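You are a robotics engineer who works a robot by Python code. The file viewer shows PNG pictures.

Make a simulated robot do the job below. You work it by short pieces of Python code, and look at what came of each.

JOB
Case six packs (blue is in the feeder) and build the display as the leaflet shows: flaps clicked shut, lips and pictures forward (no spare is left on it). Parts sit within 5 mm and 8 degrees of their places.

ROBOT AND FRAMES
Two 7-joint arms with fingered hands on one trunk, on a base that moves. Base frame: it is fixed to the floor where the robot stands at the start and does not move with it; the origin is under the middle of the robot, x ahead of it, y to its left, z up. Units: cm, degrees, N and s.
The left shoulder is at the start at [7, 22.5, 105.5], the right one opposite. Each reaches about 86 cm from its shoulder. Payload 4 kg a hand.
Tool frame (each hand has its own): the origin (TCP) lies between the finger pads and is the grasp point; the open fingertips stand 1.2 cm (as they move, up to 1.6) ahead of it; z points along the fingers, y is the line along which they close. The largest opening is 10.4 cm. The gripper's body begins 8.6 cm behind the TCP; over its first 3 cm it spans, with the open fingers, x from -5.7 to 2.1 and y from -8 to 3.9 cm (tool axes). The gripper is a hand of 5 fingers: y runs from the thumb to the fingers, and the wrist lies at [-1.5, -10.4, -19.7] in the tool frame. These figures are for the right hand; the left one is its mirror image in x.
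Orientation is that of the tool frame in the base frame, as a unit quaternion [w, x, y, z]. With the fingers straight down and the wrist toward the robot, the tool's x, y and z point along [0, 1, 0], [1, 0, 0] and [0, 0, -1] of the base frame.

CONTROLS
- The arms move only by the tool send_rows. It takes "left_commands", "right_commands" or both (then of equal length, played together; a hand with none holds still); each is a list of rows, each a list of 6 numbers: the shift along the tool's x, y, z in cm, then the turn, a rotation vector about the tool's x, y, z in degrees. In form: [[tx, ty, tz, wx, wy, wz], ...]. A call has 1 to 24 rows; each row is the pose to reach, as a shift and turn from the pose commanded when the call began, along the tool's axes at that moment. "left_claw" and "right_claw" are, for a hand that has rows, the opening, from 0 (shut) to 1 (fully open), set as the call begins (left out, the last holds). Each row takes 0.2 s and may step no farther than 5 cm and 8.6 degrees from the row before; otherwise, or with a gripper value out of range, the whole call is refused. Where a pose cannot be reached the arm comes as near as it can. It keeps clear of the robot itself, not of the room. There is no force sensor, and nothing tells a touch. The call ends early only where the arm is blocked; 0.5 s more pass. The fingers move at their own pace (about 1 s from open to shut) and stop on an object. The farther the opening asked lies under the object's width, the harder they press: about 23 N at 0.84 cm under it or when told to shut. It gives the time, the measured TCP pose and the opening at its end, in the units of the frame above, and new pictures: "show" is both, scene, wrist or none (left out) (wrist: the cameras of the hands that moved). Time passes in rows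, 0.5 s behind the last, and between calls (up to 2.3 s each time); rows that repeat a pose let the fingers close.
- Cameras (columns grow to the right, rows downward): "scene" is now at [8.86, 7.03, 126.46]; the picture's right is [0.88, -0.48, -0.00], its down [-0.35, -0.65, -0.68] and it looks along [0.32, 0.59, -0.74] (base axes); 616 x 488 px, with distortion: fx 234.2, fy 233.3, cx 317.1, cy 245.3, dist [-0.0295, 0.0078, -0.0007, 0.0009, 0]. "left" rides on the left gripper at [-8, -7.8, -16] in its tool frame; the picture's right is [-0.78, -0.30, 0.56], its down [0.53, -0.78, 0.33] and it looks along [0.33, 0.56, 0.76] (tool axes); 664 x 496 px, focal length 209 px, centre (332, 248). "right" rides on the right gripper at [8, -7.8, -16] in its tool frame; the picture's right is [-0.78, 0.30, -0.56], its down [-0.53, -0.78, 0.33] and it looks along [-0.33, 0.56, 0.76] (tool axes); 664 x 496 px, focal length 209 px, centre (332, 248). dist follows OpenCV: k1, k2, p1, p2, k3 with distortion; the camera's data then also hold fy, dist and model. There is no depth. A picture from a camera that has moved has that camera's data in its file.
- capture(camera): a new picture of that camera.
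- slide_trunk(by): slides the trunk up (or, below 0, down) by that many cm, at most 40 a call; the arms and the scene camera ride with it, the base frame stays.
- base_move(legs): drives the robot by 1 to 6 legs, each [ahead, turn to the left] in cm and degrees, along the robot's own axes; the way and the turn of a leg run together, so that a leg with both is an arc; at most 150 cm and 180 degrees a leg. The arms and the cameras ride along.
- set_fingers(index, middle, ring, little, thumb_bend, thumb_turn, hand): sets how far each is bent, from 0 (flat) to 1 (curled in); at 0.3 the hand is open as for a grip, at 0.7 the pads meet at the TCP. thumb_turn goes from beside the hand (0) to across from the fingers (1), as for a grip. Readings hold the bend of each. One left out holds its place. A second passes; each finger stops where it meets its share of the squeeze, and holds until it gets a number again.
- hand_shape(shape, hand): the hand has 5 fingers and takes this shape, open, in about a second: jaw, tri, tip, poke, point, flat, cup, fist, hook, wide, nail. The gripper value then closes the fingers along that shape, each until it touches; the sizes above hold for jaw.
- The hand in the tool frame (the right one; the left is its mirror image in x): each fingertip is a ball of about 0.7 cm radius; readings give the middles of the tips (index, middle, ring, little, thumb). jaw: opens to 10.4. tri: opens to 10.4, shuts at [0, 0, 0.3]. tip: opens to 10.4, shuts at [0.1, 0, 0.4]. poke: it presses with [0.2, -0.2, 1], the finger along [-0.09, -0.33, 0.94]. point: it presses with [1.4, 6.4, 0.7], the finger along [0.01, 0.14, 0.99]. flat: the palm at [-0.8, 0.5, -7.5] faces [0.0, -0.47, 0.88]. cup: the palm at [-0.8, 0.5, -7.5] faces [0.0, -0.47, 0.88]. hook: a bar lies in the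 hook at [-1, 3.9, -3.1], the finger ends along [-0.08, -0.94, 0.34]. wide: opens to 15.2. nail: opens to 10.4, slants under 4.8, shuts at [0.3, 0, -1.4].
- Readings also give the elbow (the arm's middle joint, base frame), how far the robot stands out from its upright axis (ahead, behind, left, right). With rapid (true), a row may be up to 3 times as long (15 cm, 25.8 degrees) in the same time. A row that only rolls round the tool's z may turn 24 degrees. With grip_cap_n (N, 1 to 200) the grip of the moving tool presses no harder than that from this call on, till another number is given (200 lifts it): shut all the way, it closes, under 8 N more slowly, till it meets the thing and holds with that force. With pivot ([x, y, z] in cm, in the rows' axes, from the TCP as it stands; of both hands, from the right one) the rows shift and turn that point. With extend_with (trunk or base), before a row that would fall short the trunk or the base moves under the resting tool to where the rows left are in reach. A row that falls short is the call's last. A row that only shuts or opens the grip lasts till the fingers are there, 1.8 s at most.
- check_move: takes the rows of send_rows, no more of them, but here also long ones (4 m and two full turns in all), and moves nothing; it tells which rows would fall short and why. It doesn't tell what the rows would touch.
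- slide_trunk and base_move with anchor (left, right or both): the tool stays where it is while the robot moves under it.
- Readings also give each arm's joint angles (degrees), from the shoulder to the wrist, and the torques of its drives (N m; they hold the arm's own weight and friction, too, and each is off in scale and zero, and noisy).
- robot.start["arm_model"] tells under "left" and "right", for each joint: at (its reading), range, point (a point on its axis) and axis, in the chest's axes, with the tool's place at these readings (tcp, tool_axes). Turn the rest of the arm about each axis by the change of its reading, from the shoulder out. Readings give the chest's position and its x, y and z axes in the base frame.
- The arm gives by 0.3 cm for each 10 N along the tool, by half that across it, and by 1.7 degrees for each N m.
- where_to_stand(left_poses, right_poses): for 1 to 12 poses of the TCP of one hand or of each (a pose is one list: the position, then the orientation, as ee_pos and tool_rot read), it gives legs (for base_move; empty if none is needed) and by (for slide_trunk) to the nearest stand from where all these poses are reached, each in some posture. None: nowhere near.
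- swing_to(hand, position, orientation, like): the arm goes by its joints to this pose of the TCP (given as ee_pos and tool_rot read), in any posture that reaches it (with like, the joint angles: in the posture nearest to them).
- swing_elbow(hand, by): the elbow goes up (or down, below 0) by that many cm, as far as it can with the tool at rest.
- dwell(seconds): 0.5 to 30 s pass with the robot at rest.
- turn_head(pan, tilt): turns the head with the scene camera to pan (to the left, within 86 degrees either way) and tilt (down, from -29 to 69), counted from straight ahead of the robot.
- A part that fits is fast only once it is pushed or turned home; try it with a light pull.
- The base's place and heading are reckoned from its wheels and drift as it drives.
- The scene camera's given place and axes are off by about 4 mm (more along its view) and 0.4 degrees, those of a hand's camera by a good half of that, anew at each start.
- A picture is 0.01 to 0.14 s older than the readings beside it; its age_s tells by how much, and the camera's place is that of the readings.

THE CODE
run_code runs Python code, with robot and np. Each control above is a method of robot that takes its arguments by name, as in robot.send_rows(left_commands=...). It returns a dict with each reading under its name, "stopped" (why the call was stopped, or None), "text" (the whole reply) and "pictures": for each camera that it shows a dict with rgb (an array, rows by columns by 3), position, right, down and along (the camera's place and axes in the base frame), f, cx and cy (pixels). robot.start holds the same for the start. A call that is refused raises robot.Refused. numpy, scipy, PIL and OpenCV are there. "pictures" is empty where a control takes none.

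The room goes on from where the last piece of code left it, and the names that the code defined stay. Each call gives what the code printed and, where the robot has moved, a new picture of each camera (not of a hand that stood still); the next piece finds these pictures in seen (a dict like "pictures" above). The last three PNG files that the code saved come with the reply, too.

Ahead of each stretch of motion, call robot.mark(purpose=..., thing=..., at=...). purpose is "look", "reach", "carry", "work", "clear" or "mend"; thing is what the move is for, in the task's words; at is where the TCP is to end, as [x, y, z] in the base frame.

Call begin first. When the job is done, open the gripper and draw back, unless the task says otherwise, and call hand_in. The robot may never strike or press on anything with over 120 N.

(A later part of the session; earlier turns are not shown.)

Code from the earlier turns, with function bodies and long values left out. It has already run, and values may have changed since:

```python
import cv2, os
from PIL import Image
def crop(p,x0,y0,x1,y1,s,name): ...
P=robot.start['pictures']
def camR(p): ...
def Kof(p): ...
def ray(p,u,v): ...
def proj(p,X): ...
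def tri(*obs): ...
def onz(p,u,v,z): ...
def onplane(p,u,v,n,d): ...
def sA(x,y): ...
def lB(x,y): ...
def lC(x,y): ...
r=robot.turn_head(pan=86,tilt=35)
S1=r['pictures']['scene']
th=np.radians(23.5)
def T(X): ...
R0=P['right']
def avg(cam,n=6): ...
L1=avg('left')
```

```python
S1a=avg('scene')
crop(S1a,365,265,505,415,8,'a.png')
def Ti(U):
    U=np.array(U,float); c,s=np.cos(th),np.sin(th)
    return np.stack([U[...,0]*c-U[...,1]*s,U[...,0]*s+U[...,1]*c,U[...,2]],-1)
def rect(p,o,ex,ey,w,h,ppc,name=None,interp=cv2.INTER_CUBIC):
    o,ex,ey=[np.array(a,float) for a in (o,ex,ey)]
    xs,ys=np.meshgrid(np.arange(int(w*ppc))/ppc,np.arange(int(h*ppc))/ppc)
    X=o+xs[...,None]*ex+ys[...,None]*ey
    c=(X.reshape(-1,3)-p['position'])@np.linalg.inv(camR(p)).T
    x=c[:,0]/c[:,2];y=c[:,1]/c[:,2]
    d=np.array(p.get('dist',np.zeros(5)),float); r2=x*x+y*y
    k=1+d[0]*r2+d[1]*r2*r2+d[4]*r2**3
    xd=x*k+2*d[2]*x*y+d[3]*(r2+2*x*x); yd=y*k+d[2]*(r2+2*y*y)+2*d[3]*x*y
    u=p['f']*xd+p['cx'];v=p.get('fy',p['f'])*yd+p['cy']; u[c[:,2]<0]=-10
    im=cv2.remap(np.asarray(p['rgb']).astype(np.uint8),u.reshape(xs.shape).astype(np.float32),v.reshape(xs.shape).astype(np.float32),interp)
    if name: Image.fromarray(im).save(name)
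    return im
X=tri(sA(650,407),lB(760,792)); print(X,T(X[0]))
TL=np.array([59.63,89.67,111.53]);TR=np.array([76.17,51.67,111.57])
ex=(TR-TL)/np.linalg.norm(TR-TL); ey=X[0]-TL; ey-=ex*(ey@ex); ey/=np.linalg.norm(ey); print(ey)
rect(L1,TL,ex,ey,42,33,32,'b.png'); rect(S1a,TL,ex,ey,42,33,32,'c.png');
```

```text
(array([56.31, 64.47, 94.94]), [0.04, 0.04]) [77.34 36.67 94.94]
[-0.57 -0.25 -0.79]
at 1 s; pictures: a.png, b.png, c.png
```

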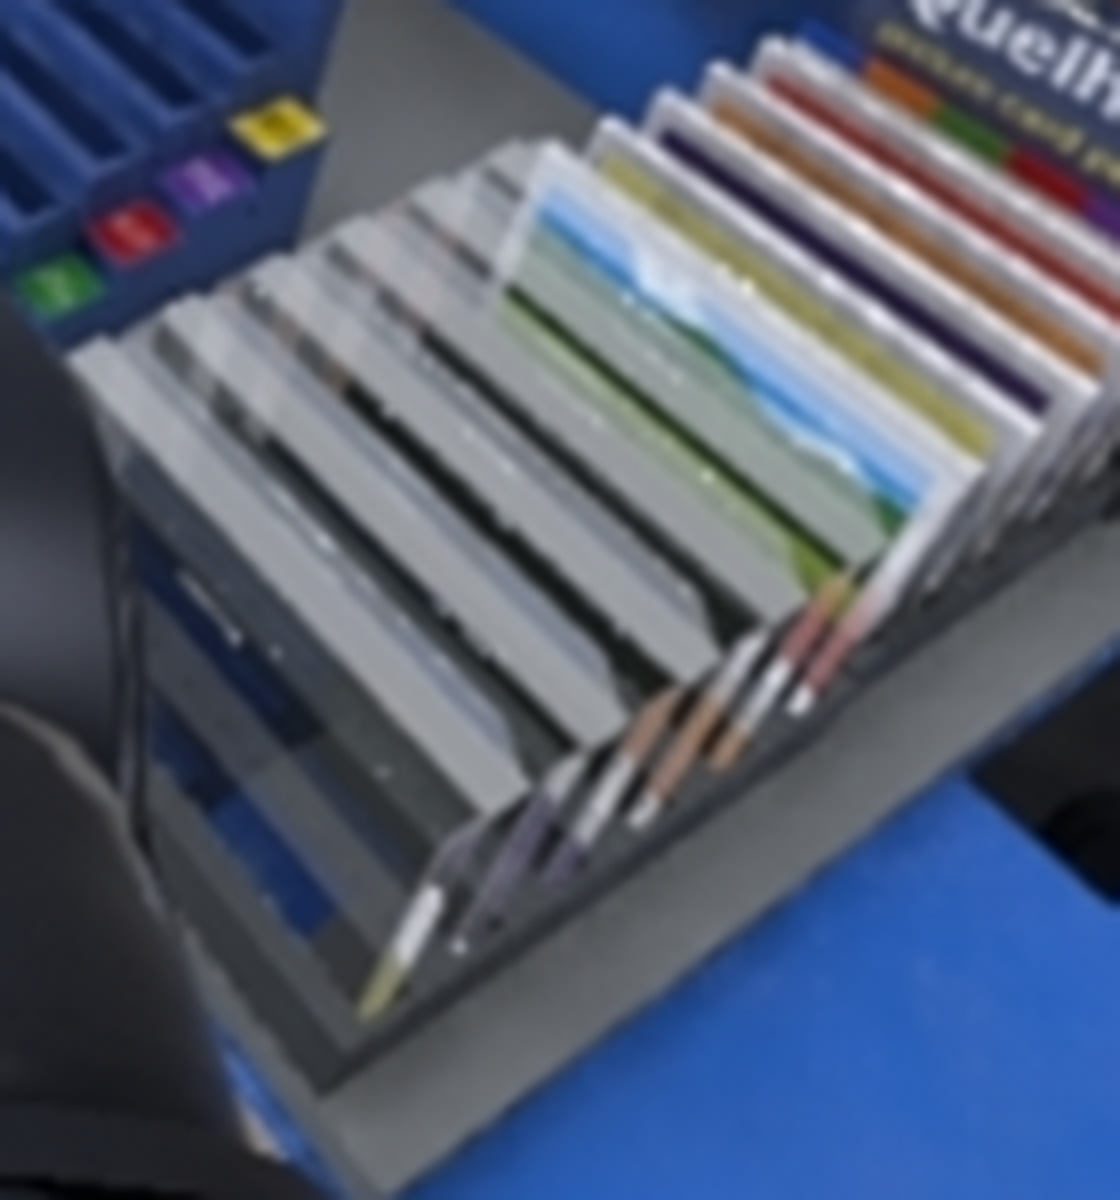

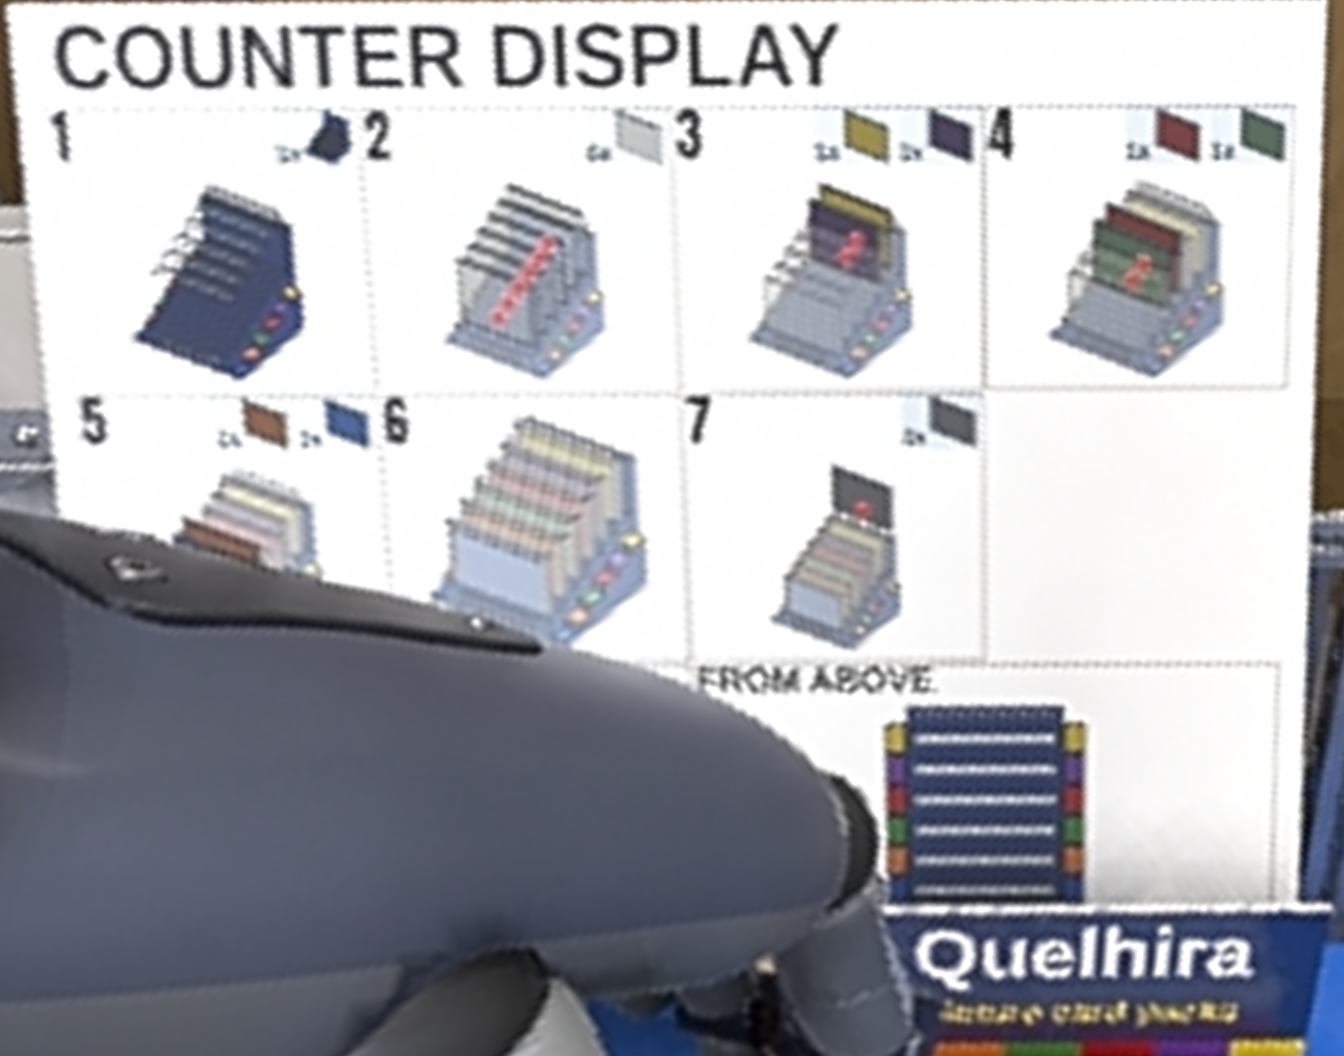

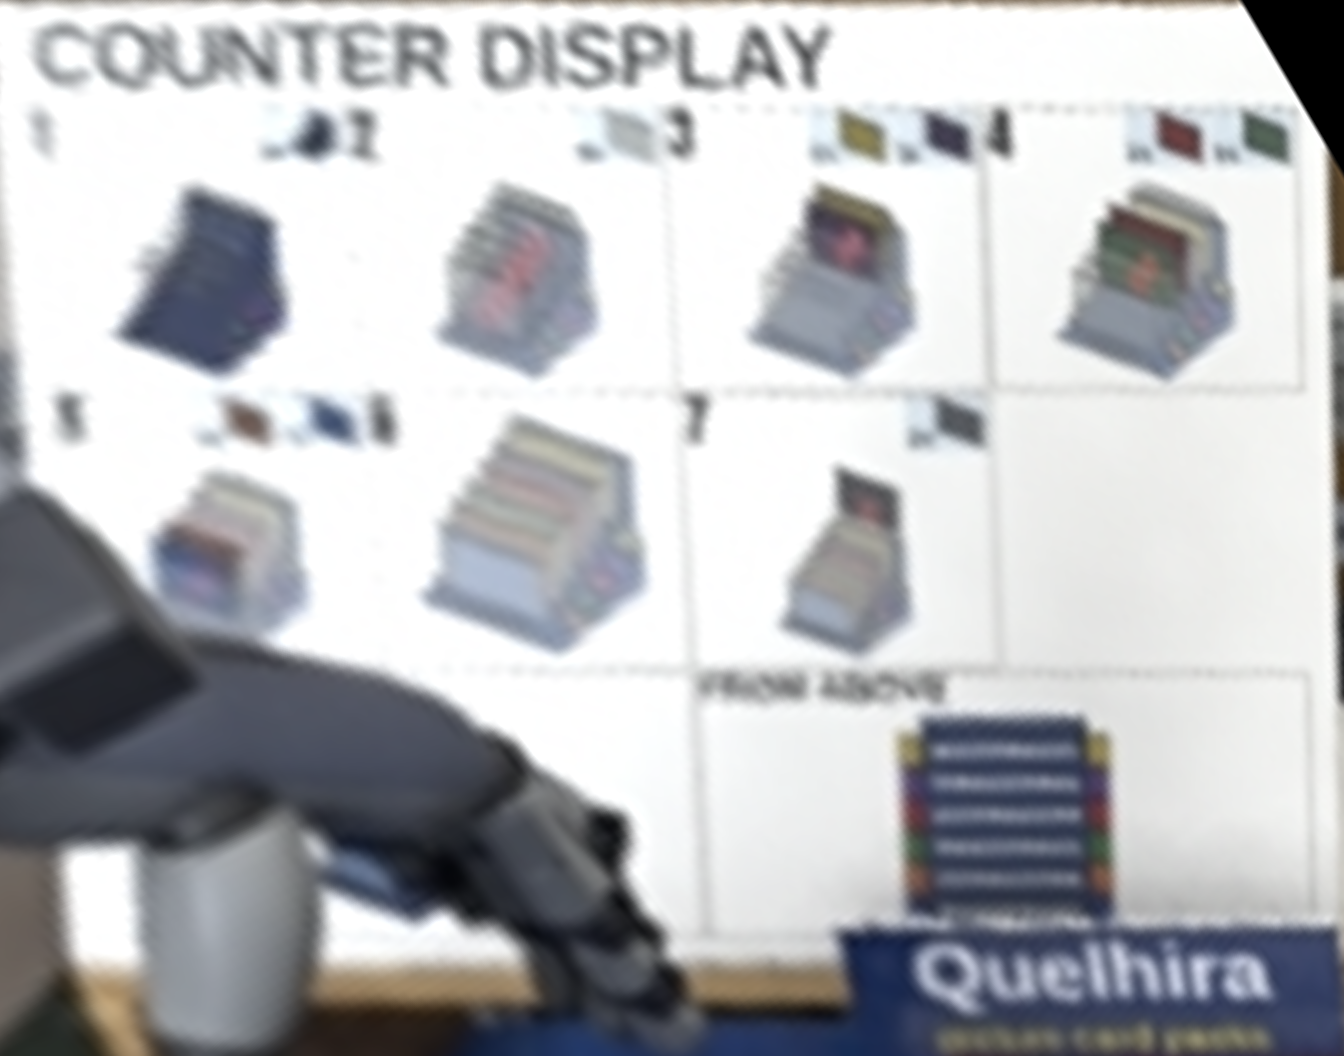

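```python
def mk(p,x0,y0,s): return lambda x,y:(p,x0+x/s-.5,y0+y/s-.5)
s=mk(S1a,365,265,8); la=mk(L1,420,220,7); lb=mk(L1,310,160,8); lc=mk(L1,230,290,5)
def pt(n,*o):
    X,e=tri(*o); print(n,T(X),e); return X
pt('c1 flapR',s(530,785),la(950,232));pt('c1 hingeR',s(485,815),la(1070,287));pt('c1 frontR',s(450,838),la(1200,342))
pt('c1 flapL',s(103,338),la(274,1041));pt('c1 hingeL',s(70,357),la(370,1117))
pt('c2 flapR',s(628,718),la(672,120));pt('c2 hingeR',s(585,750),la(775,165));pt('c2 flapL',s(197,295),la(72,862))
pt('c3 flapR',s(722,655),la(443,30));pt('c3 hingeR',s(680,685),la(527,68))
pt('c1 botR',s(365,1020),la(970,490))
pt('gTR',s(980,468),lb(750,288));pt('gTL',s(548,142),lb(322,862))
pt('yTR',s(1040,425),lb(645,242));pt('yTL',s(610,117),lb(235,790))
pt('pTR',s(1097,388),lb(540,200));pt('pTL',s(665,90),lb(160,720))
pt('oTL',s(720,65),lb(88,660))
for z in (82,82.5,83):
  print(z,[T(onz(*la(*q),z))[:2] for q in [(1070,287),(1200,342),(370,1117),(461,1199),(775,165),(877,213),(152,927),(226,993),(527,68),(612,103)]])
```

```text
c1 flapR [39.51 16.44 83.66] [0.3, 0.3]
c1 hingeR [38.11 16.46 83.45] [0.32, 0.32]
c1 frontR [36.8  16.48 83.55] [0.25, 0.25]
c1 flapL [39.34 32.25 83.49] [0.37, 0.37]
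c1 hingeL [37.94 32.12 83.55] [0.35, 0.35]
c2 flapR [43.06 16.48 83.73] [0.3, 0.3]
c2 hingeR [41.63 16.45 83.47] [0.34, 0.34]
c2 flapL [42.93 32.21 83.63] [0.32, 0.32]
c3 flapR [46.6  16.52 83.8 ] [0.27, 0.27]
c3 hingeR [45.21 16.51 83.5 ] [0.32, 0.32]
c1 botR [37.1  16.61 73.3 ] [0.02, 0.02]
gTR [58.69 16.98 83.42] [0.29, 0.29]
gTL [58.13 31.71 83.93] [0.44, 0.44]
yTR [61.37 17.01 83.69] [0.24, 0.24]
yTL [61.26 31.75 83.7 ] [0.37, 0.37]
pTR [64.48 17.03 83.55] [0.29, 0.29]
pTL [63.9  31.64 83.98] [0.41, 0.41]
oTL [66.92 31.68 83.91] [0.4, 0.4]
82 [array([38.26, 15.64]), array([36.83, 15.67]), array([38.07, 32.03]), array([36.69, 32.04]), array([41.98, 15.62]), array([40.56, 15.71]), array([41.79, 32.09]), array([40.43, 32.09]), array([45.75, 15.68]), array([44.36, 15.69])]
82.5 [array([38.28, 15.84]), array([36.87, 15.86]), array([38.09, 31.96]), array([36.74, 31.97]), array([41.94, 15.81]), array([40.54, 15.9 ]), array([41.76, 32.02]), array([40.42, 32.02]), array([45.65, 15.87]), array([44.28, 15.88])]
83 [array([38.3 , 16.03]), array([36.92, 16.06]), array([38.11, 31.89]), array([36.78, 31.9 ]), array([41.9, 16. ]), array([40.52, 16.1 ]), array([41.72, 31.95]), array([40.4 , 31.95]), array([45.55, 16.06]), array([44.2 , 16.07])]
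at 1 s; pictures: none, as the robot has not moved
```

```python
from PIL import ImageDraw
def top(p,u0,u1,v0,v1,z,ppc,name,grid=2):
    im=rect(p,Ti([u1,v1,z]),Ti([0,-1,0]),Ti([-1,0,0]),v1-v0,u1-u0,ppc)
    I=Image.fromarray(im);D=ImageDraw.Draw(I)
    for u in np.arange(np.ceil(u0),u1,1):
        y=(u1-u)*ppc; D.line([(0,y),(12,y)],fill=(255,0,0)); D.line([(I.width-12,y),(I.width,y)],fill=(255,0,0))
        if u%grid==0: D.text((14,y-5),'%g'%u,fill=(255,255,0))
    for v in np.arange(np.ceil(v0),v1,1):
        x=(v1-v)*ppc; D.line([(x,0),(x,12)],fill=(255,0,0)); D.line([(x,I.height-12),(x,I.height)],fill=(255,0,0))
        if v%grid==0: D.text((x-5,14),'%g'%v,fill=(255,255,0))
    I.save(name); return I
top(L1,34,74,13,35,83.5,36,'a.png'); top(S1a,34,74,13,35,83.5,36,'b.png');
```

```text
at 1 s; pictures: a.png, b.png
```

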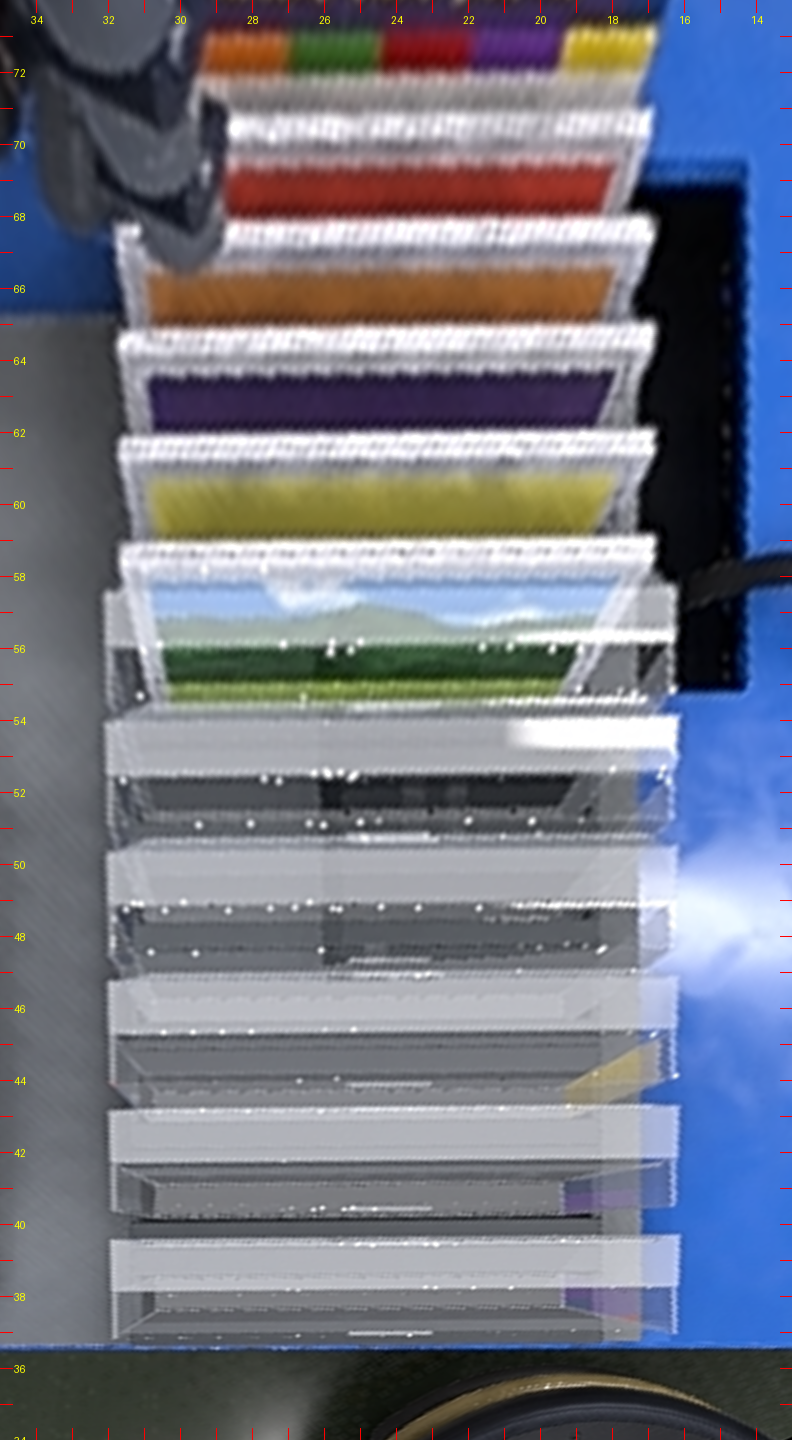

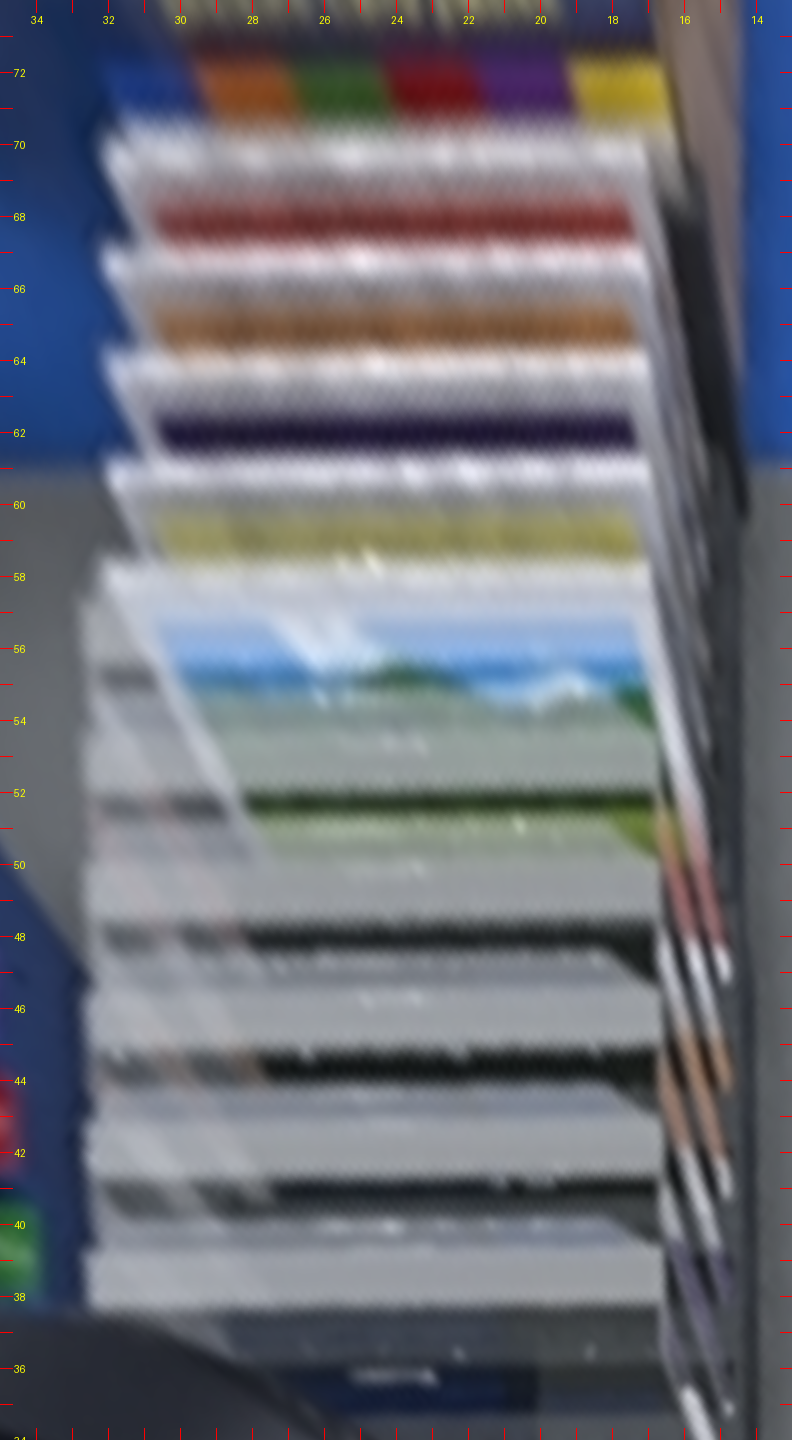

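```python
robot.mark(purpose="reach",thing="stand in front of the display and the cases",at=Ti([52,0,118]).tolist())
r=robot.slide_trunk(by=10); print(r['stopped'],r['chest position'])
r=robot.base_move(legs=[[0,-63],[-35,0],[0,86.5]])
print(r['text'])
r=robot.turn_head(pan=0,tilt=50)
S2=r['pictures']['scene']
```

```text
None [0.02, 0.07, 115.53]
time: 12.2
left_ee_pos: [-4.56, 90.63, 107.25]
left_tool_rot: [0.0, 0.543, 0.839, 0.0]
left_finger_gap: 10.38
left_shape: jaw
left_bend: [0.3, 0.3, 0.3, 0.3, 0.3, 0.97]
left_fingertips: [[-0.65, 5.86, 0.29], [1.11, 5.94, 0.4], [2.75, 5.96, 0.04], [4.3, 5.73, -1.87], [0.0, -5.88, 0.19]]
left_joint angles: [-14.1, 62.1, 65.1, 123.1, 80.9, -107.9, 7.7]
left_joint torques: [4.42, 13.23, 4.94, -0.29, -0.12, 0.66, 0.0]
left_elbow: [-32.04, 82.35, 101.88]
right_ee_pos: [49.52, 23.13, 118.2]
right_tool_rot: [0.0, 0.544, 0.839, 0.0]
right_finger_gap: 10.38
right_shape: jaw
right_bend: [0.3, 0.3, 0.3, 0.3, 0.3, 0.97]
right_fingertips: [[0.62, 5.87, 0.26], [-1.05, 5.86, 0.37], [-2.8, 5.94, -0.03], [-4.25, 5.73, -1.91], [0.05, -5.96, 0.26]]
right_joint angles: [100.3, 61.7, -62.4, 96.8, -101.8, 95.0, -148.4]
right_joint torques: [11.4, -1.05, 6.56, -0.44, -0.37, -0.49, 0.07]
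right_elbow: [28.26, -4.29, 119.6]
trunk travel left (down, up): [-65.0, 29.0]
robot x, y, heading: [-14.95, 32.05, 24.1]
stands out: [62.3, 27.0, 59.1, 58.1]
chest position: [-14.55, 32.4, 115.44]
chest axes: [[0.9123, 0.4095, -0.0001], [-0.4095, 0.9123, -0.0002], [0.0, 0.0003, 1.0]]
head pan, tilt: [85.9, 35.1]
at 14 s; pictures: scene, right, left
```

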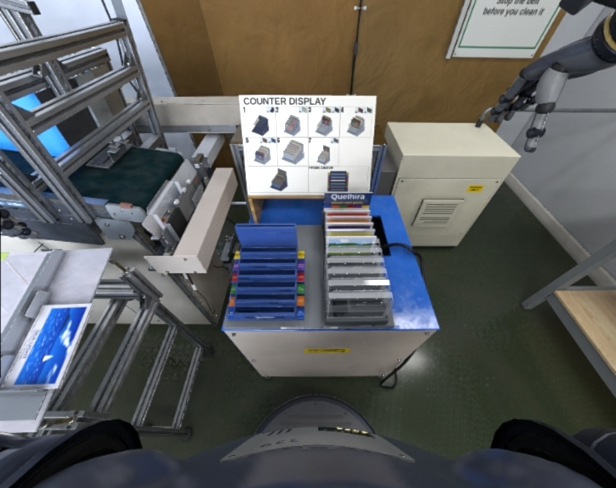

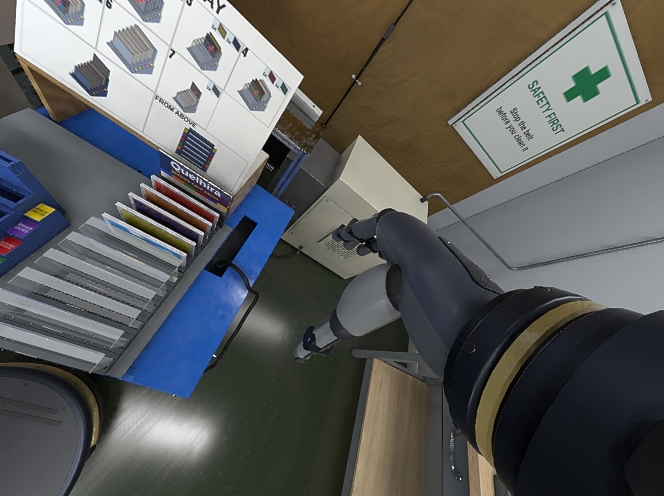

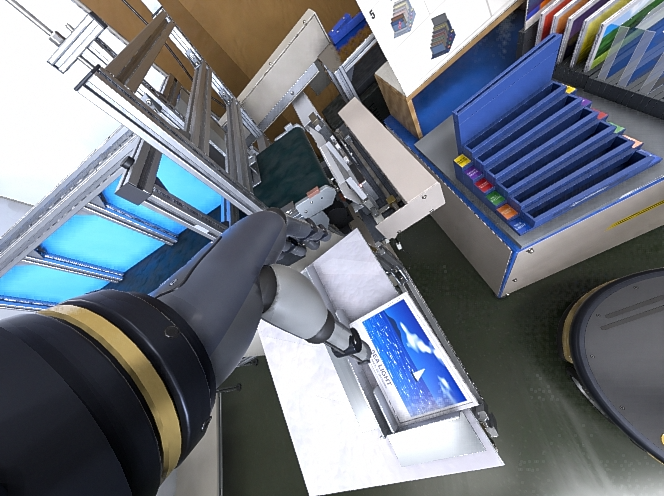

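```python
S2=avg('scene');R2=avg('right');L2=avg('left')
for p in (S2,R2,L2): print(p['position'],T(p['position']))
crop(S2,210,185,410,340,7,'a.png')
crop(R2,0,140,250,400,5.5,'b.png')
crop(L2,420,0,664,260,5.5,'c.png')
```

```text
[ -2.93  37.63 136.14] [ 12.32  35.68 136.14]
[ 39.21  27.32 134.13] [ 46.85   9.42 134.13]
[ -8.34  80.13 123.13] [ 24.3   76.81 123.13]
at 14 s; pictures: a.png, b.png, c.png
```

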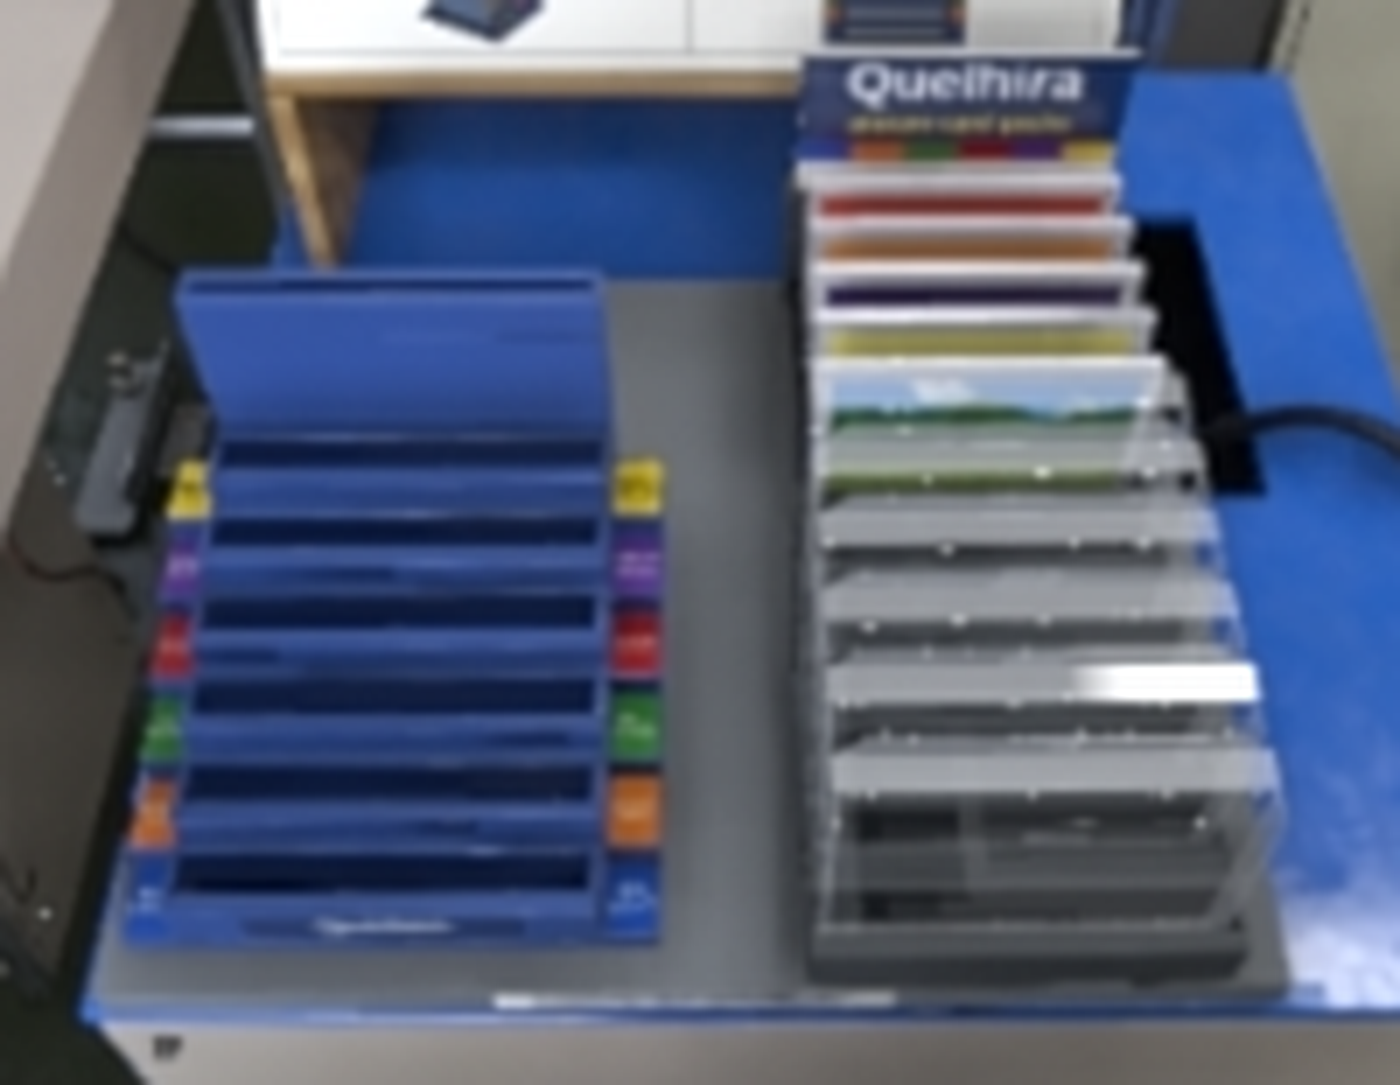

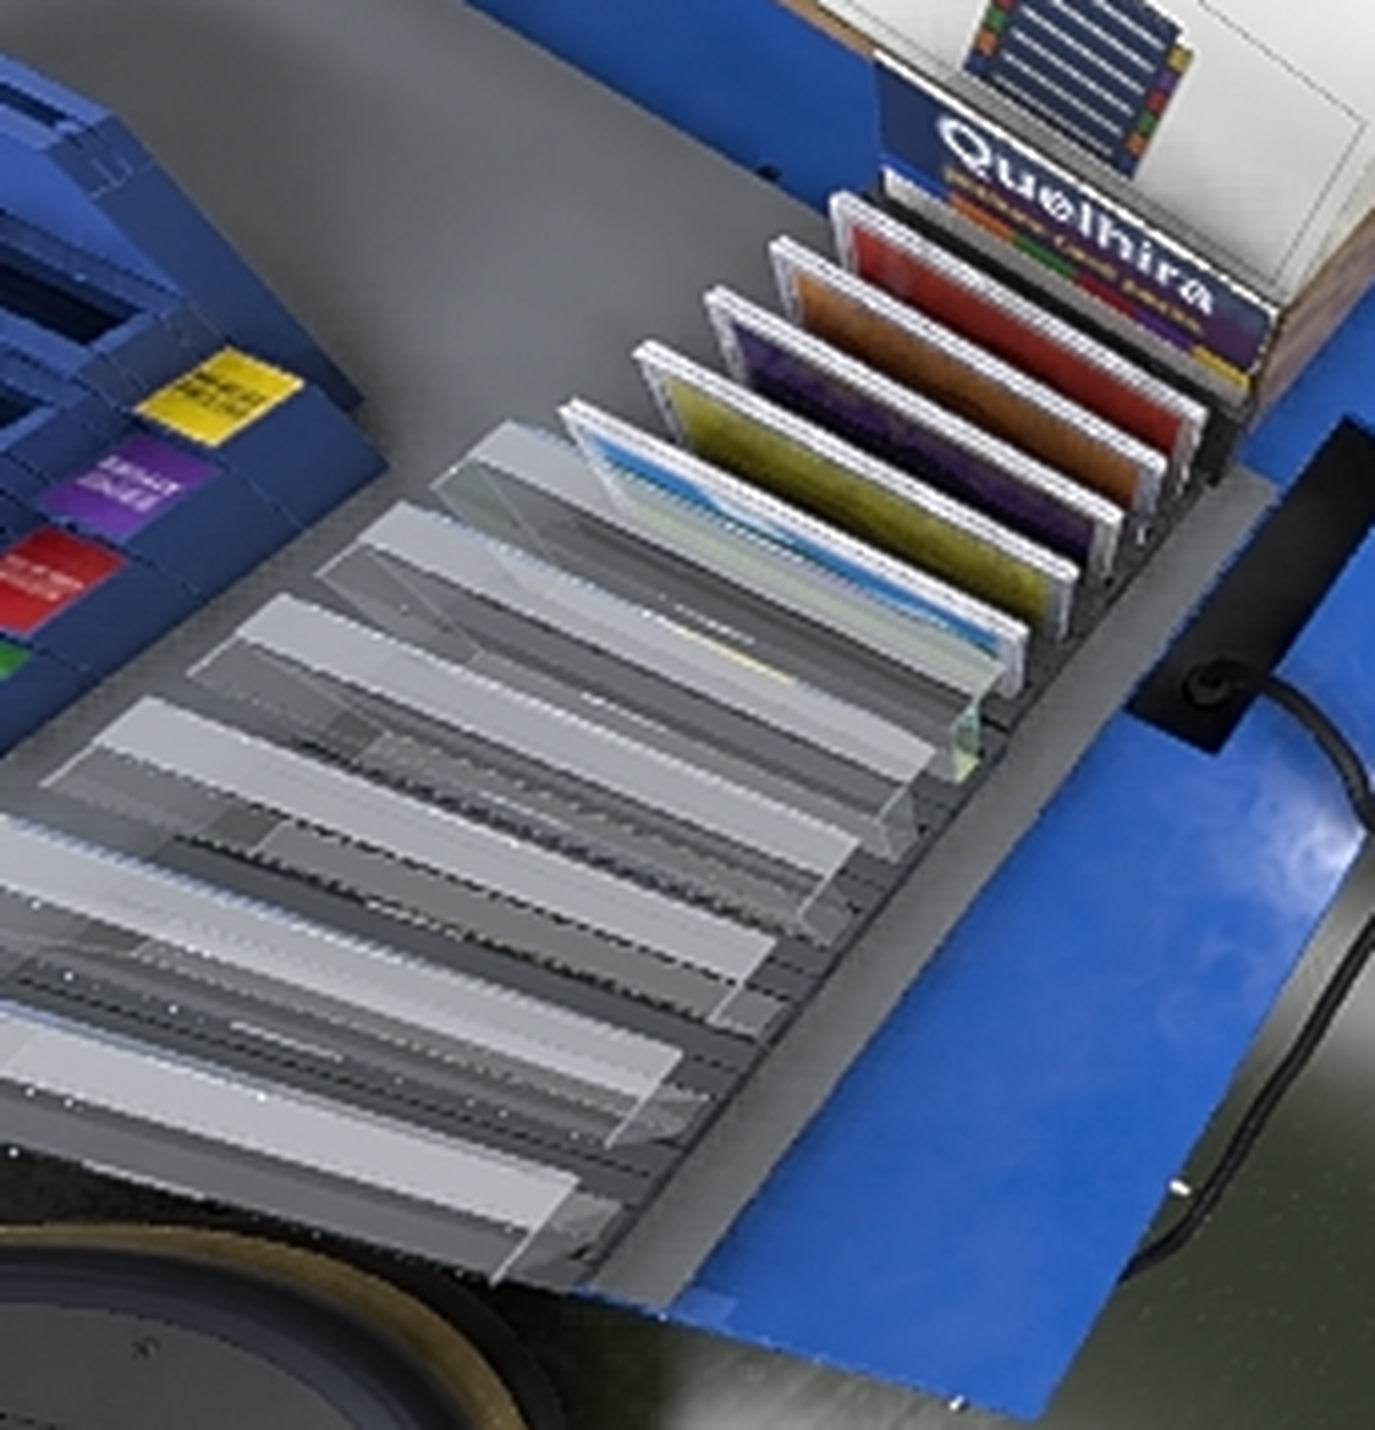

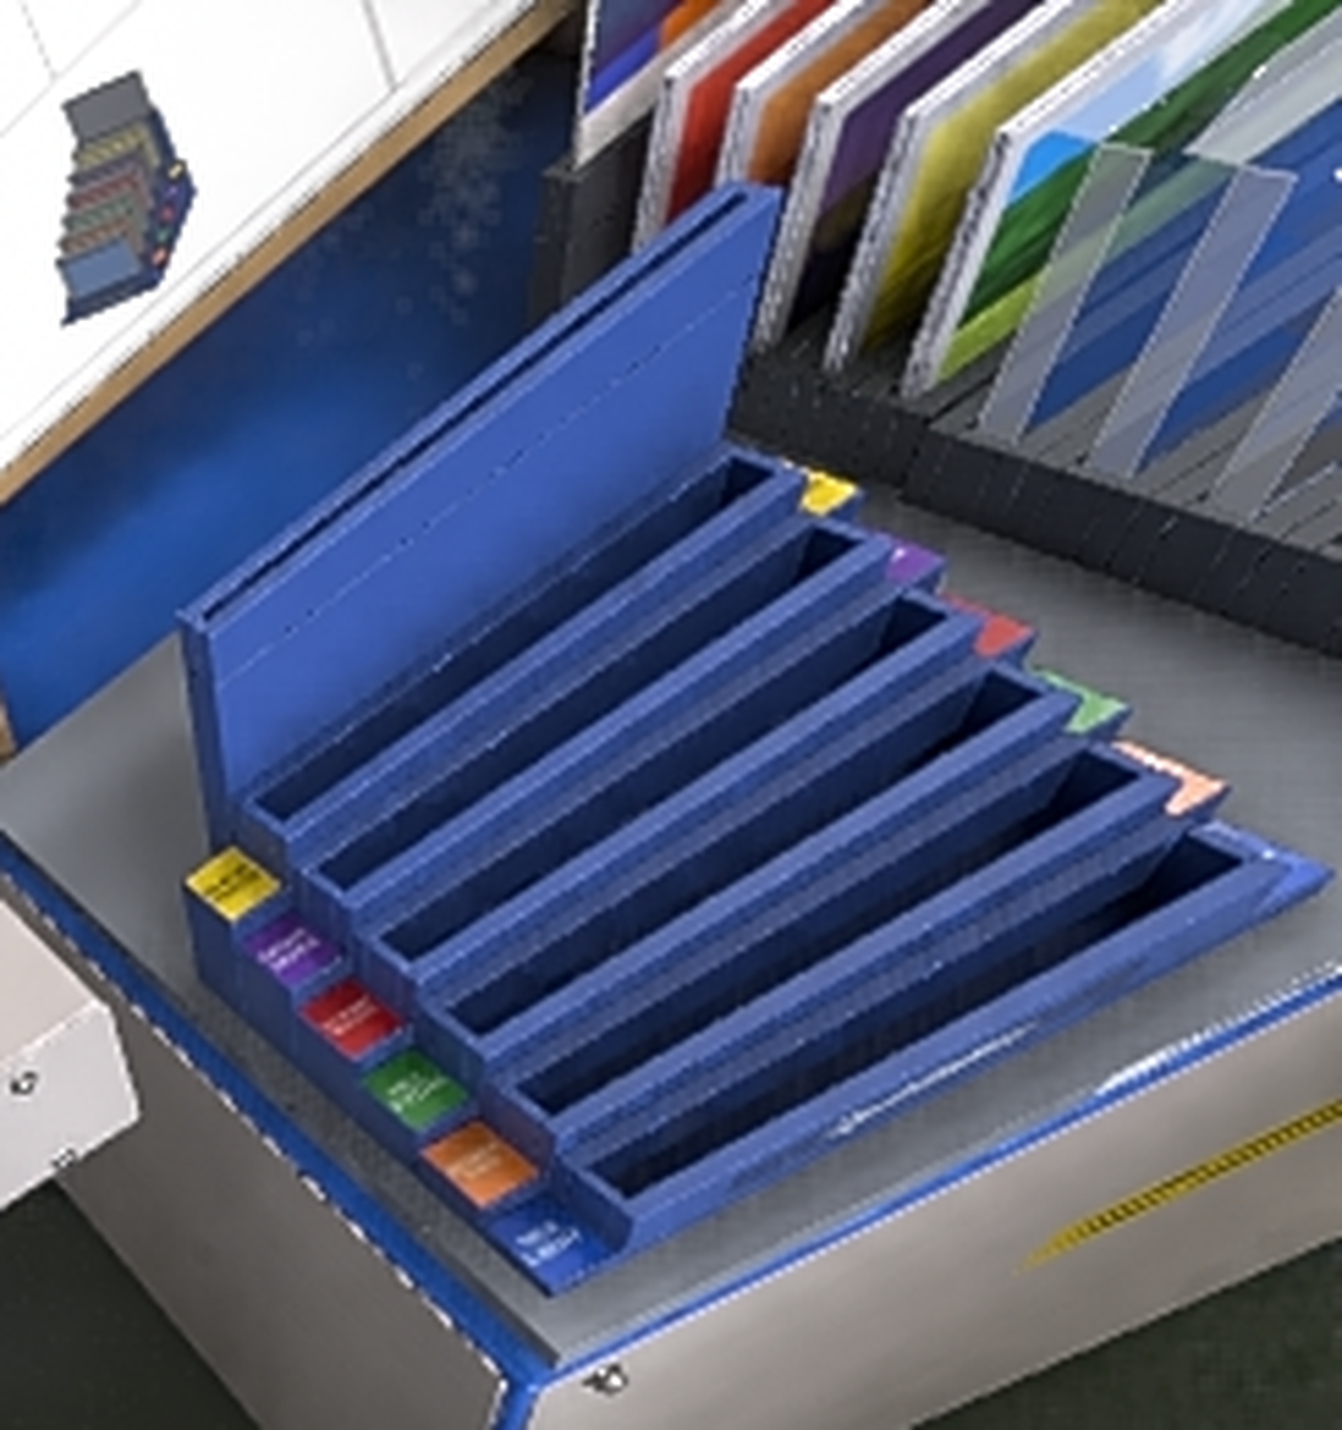

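```python
from scipy.optimize import least_squares
sa=mk(S2,210,185,7); rb=mk(R2,0,140,5.5); l2=mk(L2,420,0,5.5)
pt('slot1 LF',sa(172,890),l2(627,1198));pt('slot1 RF',sa(588,890),l2(1246,860))
pt('slot1 LR',sa(178,853),l2(580,1165));pt('slot1 RR',sa(588,853),l2(1190,833))
pt('slot6 RF',sa(598,466),l2(775,471),rb(88,347));pt('slot6 RR',sa(598,440),l2(735,456),rb(138,312))
pt('slot6 LF',sa(216,466),l2(284,822))
pt('back RR',sa(602,269),l2(735,183),rb(110,110));pt('back RF',sa(602,293),l2(780,190),rb(57,148))
pt('back LF',sa(176,293),l2(203,627));pt('back LR',sa(182,269),l2(178,612))
pt('green TL front',sa(815,367),l2(1010,135),rb(560,412));pt('yellow TL front',sa(812,318),l2(917,115),rb(633,355))
pt('red TL front',sa(800,180),l2(675,80),rb(829,203))
pt('case6 TL front',l2(1148,152),rb(430,487));pt('case5 TL front',l2(1297,175),rb(313,575))
pt('case6 TL hinge',l2(1098,146),rb(468,455));pt('case5 TL hinge',l2(1235,167),rb(355,542))
pt('case6 TL flap',l2(1043,131),rb(510,420));pt('case5 TL flap',l2(1183,150),rb(403,502))
pt('case1 flap R',sa(1277,750),rb(580,1180));pt('case1 hinge R',sa(1280,790),rb(535,1232))
pt('hdr TL',sa(803,50),rb(876,52));pt('hdr TR',sa(1140,50),rb(1283,308))
pt('yellow tab RR',sa(665,460),l2(860,488),rb(304,381))
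crop(L2,520,0,664,130,10,'a.png')
crop(L2,330,270,510,470,7,'b.png')
```

```text
slot1 LF [38.88 58.51 76.19] [0.12, 0.12]
slot1 RF [39.29 42.37 75.98] [0.18, 0.18]
slot1 LR [40.53 58.66 76.12] [0.19, 0.19]
slot1 RR [40.73 42.48 76.14] [0.14, 0.14]
slot6 RF [55.92 42.58 81.58] [0.25, 0.18, 0.14]
slot6 RR [57.35 42.67 81.64] [0.28, 0.18, 0.15]
slot6 LF [55.08 58.86 82.18] [0.01, 0.01]
back RR [60.07 42.27 89.1 ] [0.12, 0.14, 0.12]
back RF [58.66 42.14 89.06] [0.15, 0.08, 0.11]
back LF [58.01 59.25 89.65] [0.03, 0.03]
back LR [59.31 59.31 89.67] [0.0, 0.0]
green TL front [60.27 33.29 83.14] [0.26, 0.19, 0.19]
yellow TL front [63.15 33.37 83.24] [0.29, 0.24, 0.24]
red TL front [72.11 33.7  83.24] [0.42, 0.16, 0.35]
case6 TL front [56.32 33.34 83.63] [0.06, 0.06]
case5 TL front [52.72 33.26 83.67] [0.03, 0.03]
case6 TL hinge [57.63 33.42 83.63] [0.02, 0.02]
case5 TL hinge [54.05 33.34 83.66] [0.1, 0.1]
case6 TL flap [59.17 33.48 83.78] [0.07, 0.07]
case5 TL flap [55.53 33.34 83.82] [0.03, 0.03]
case1 flap R [41.43 17.19 83.46] [0.09, 0.09]
case1 hinge R [40.01 17.26 83.11] [0.07, 0.07]
hdr TL [75.84 34.04 88.2 ] [0.0, 0.0]
hdr TR [76.63 17.99 87.86] [0.1, 0.1]
yellow tab RR [57.28 39.78 79.15] [0.68, 1.65, 1.03]
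at 14 s; pictures: a.png, b.png
```

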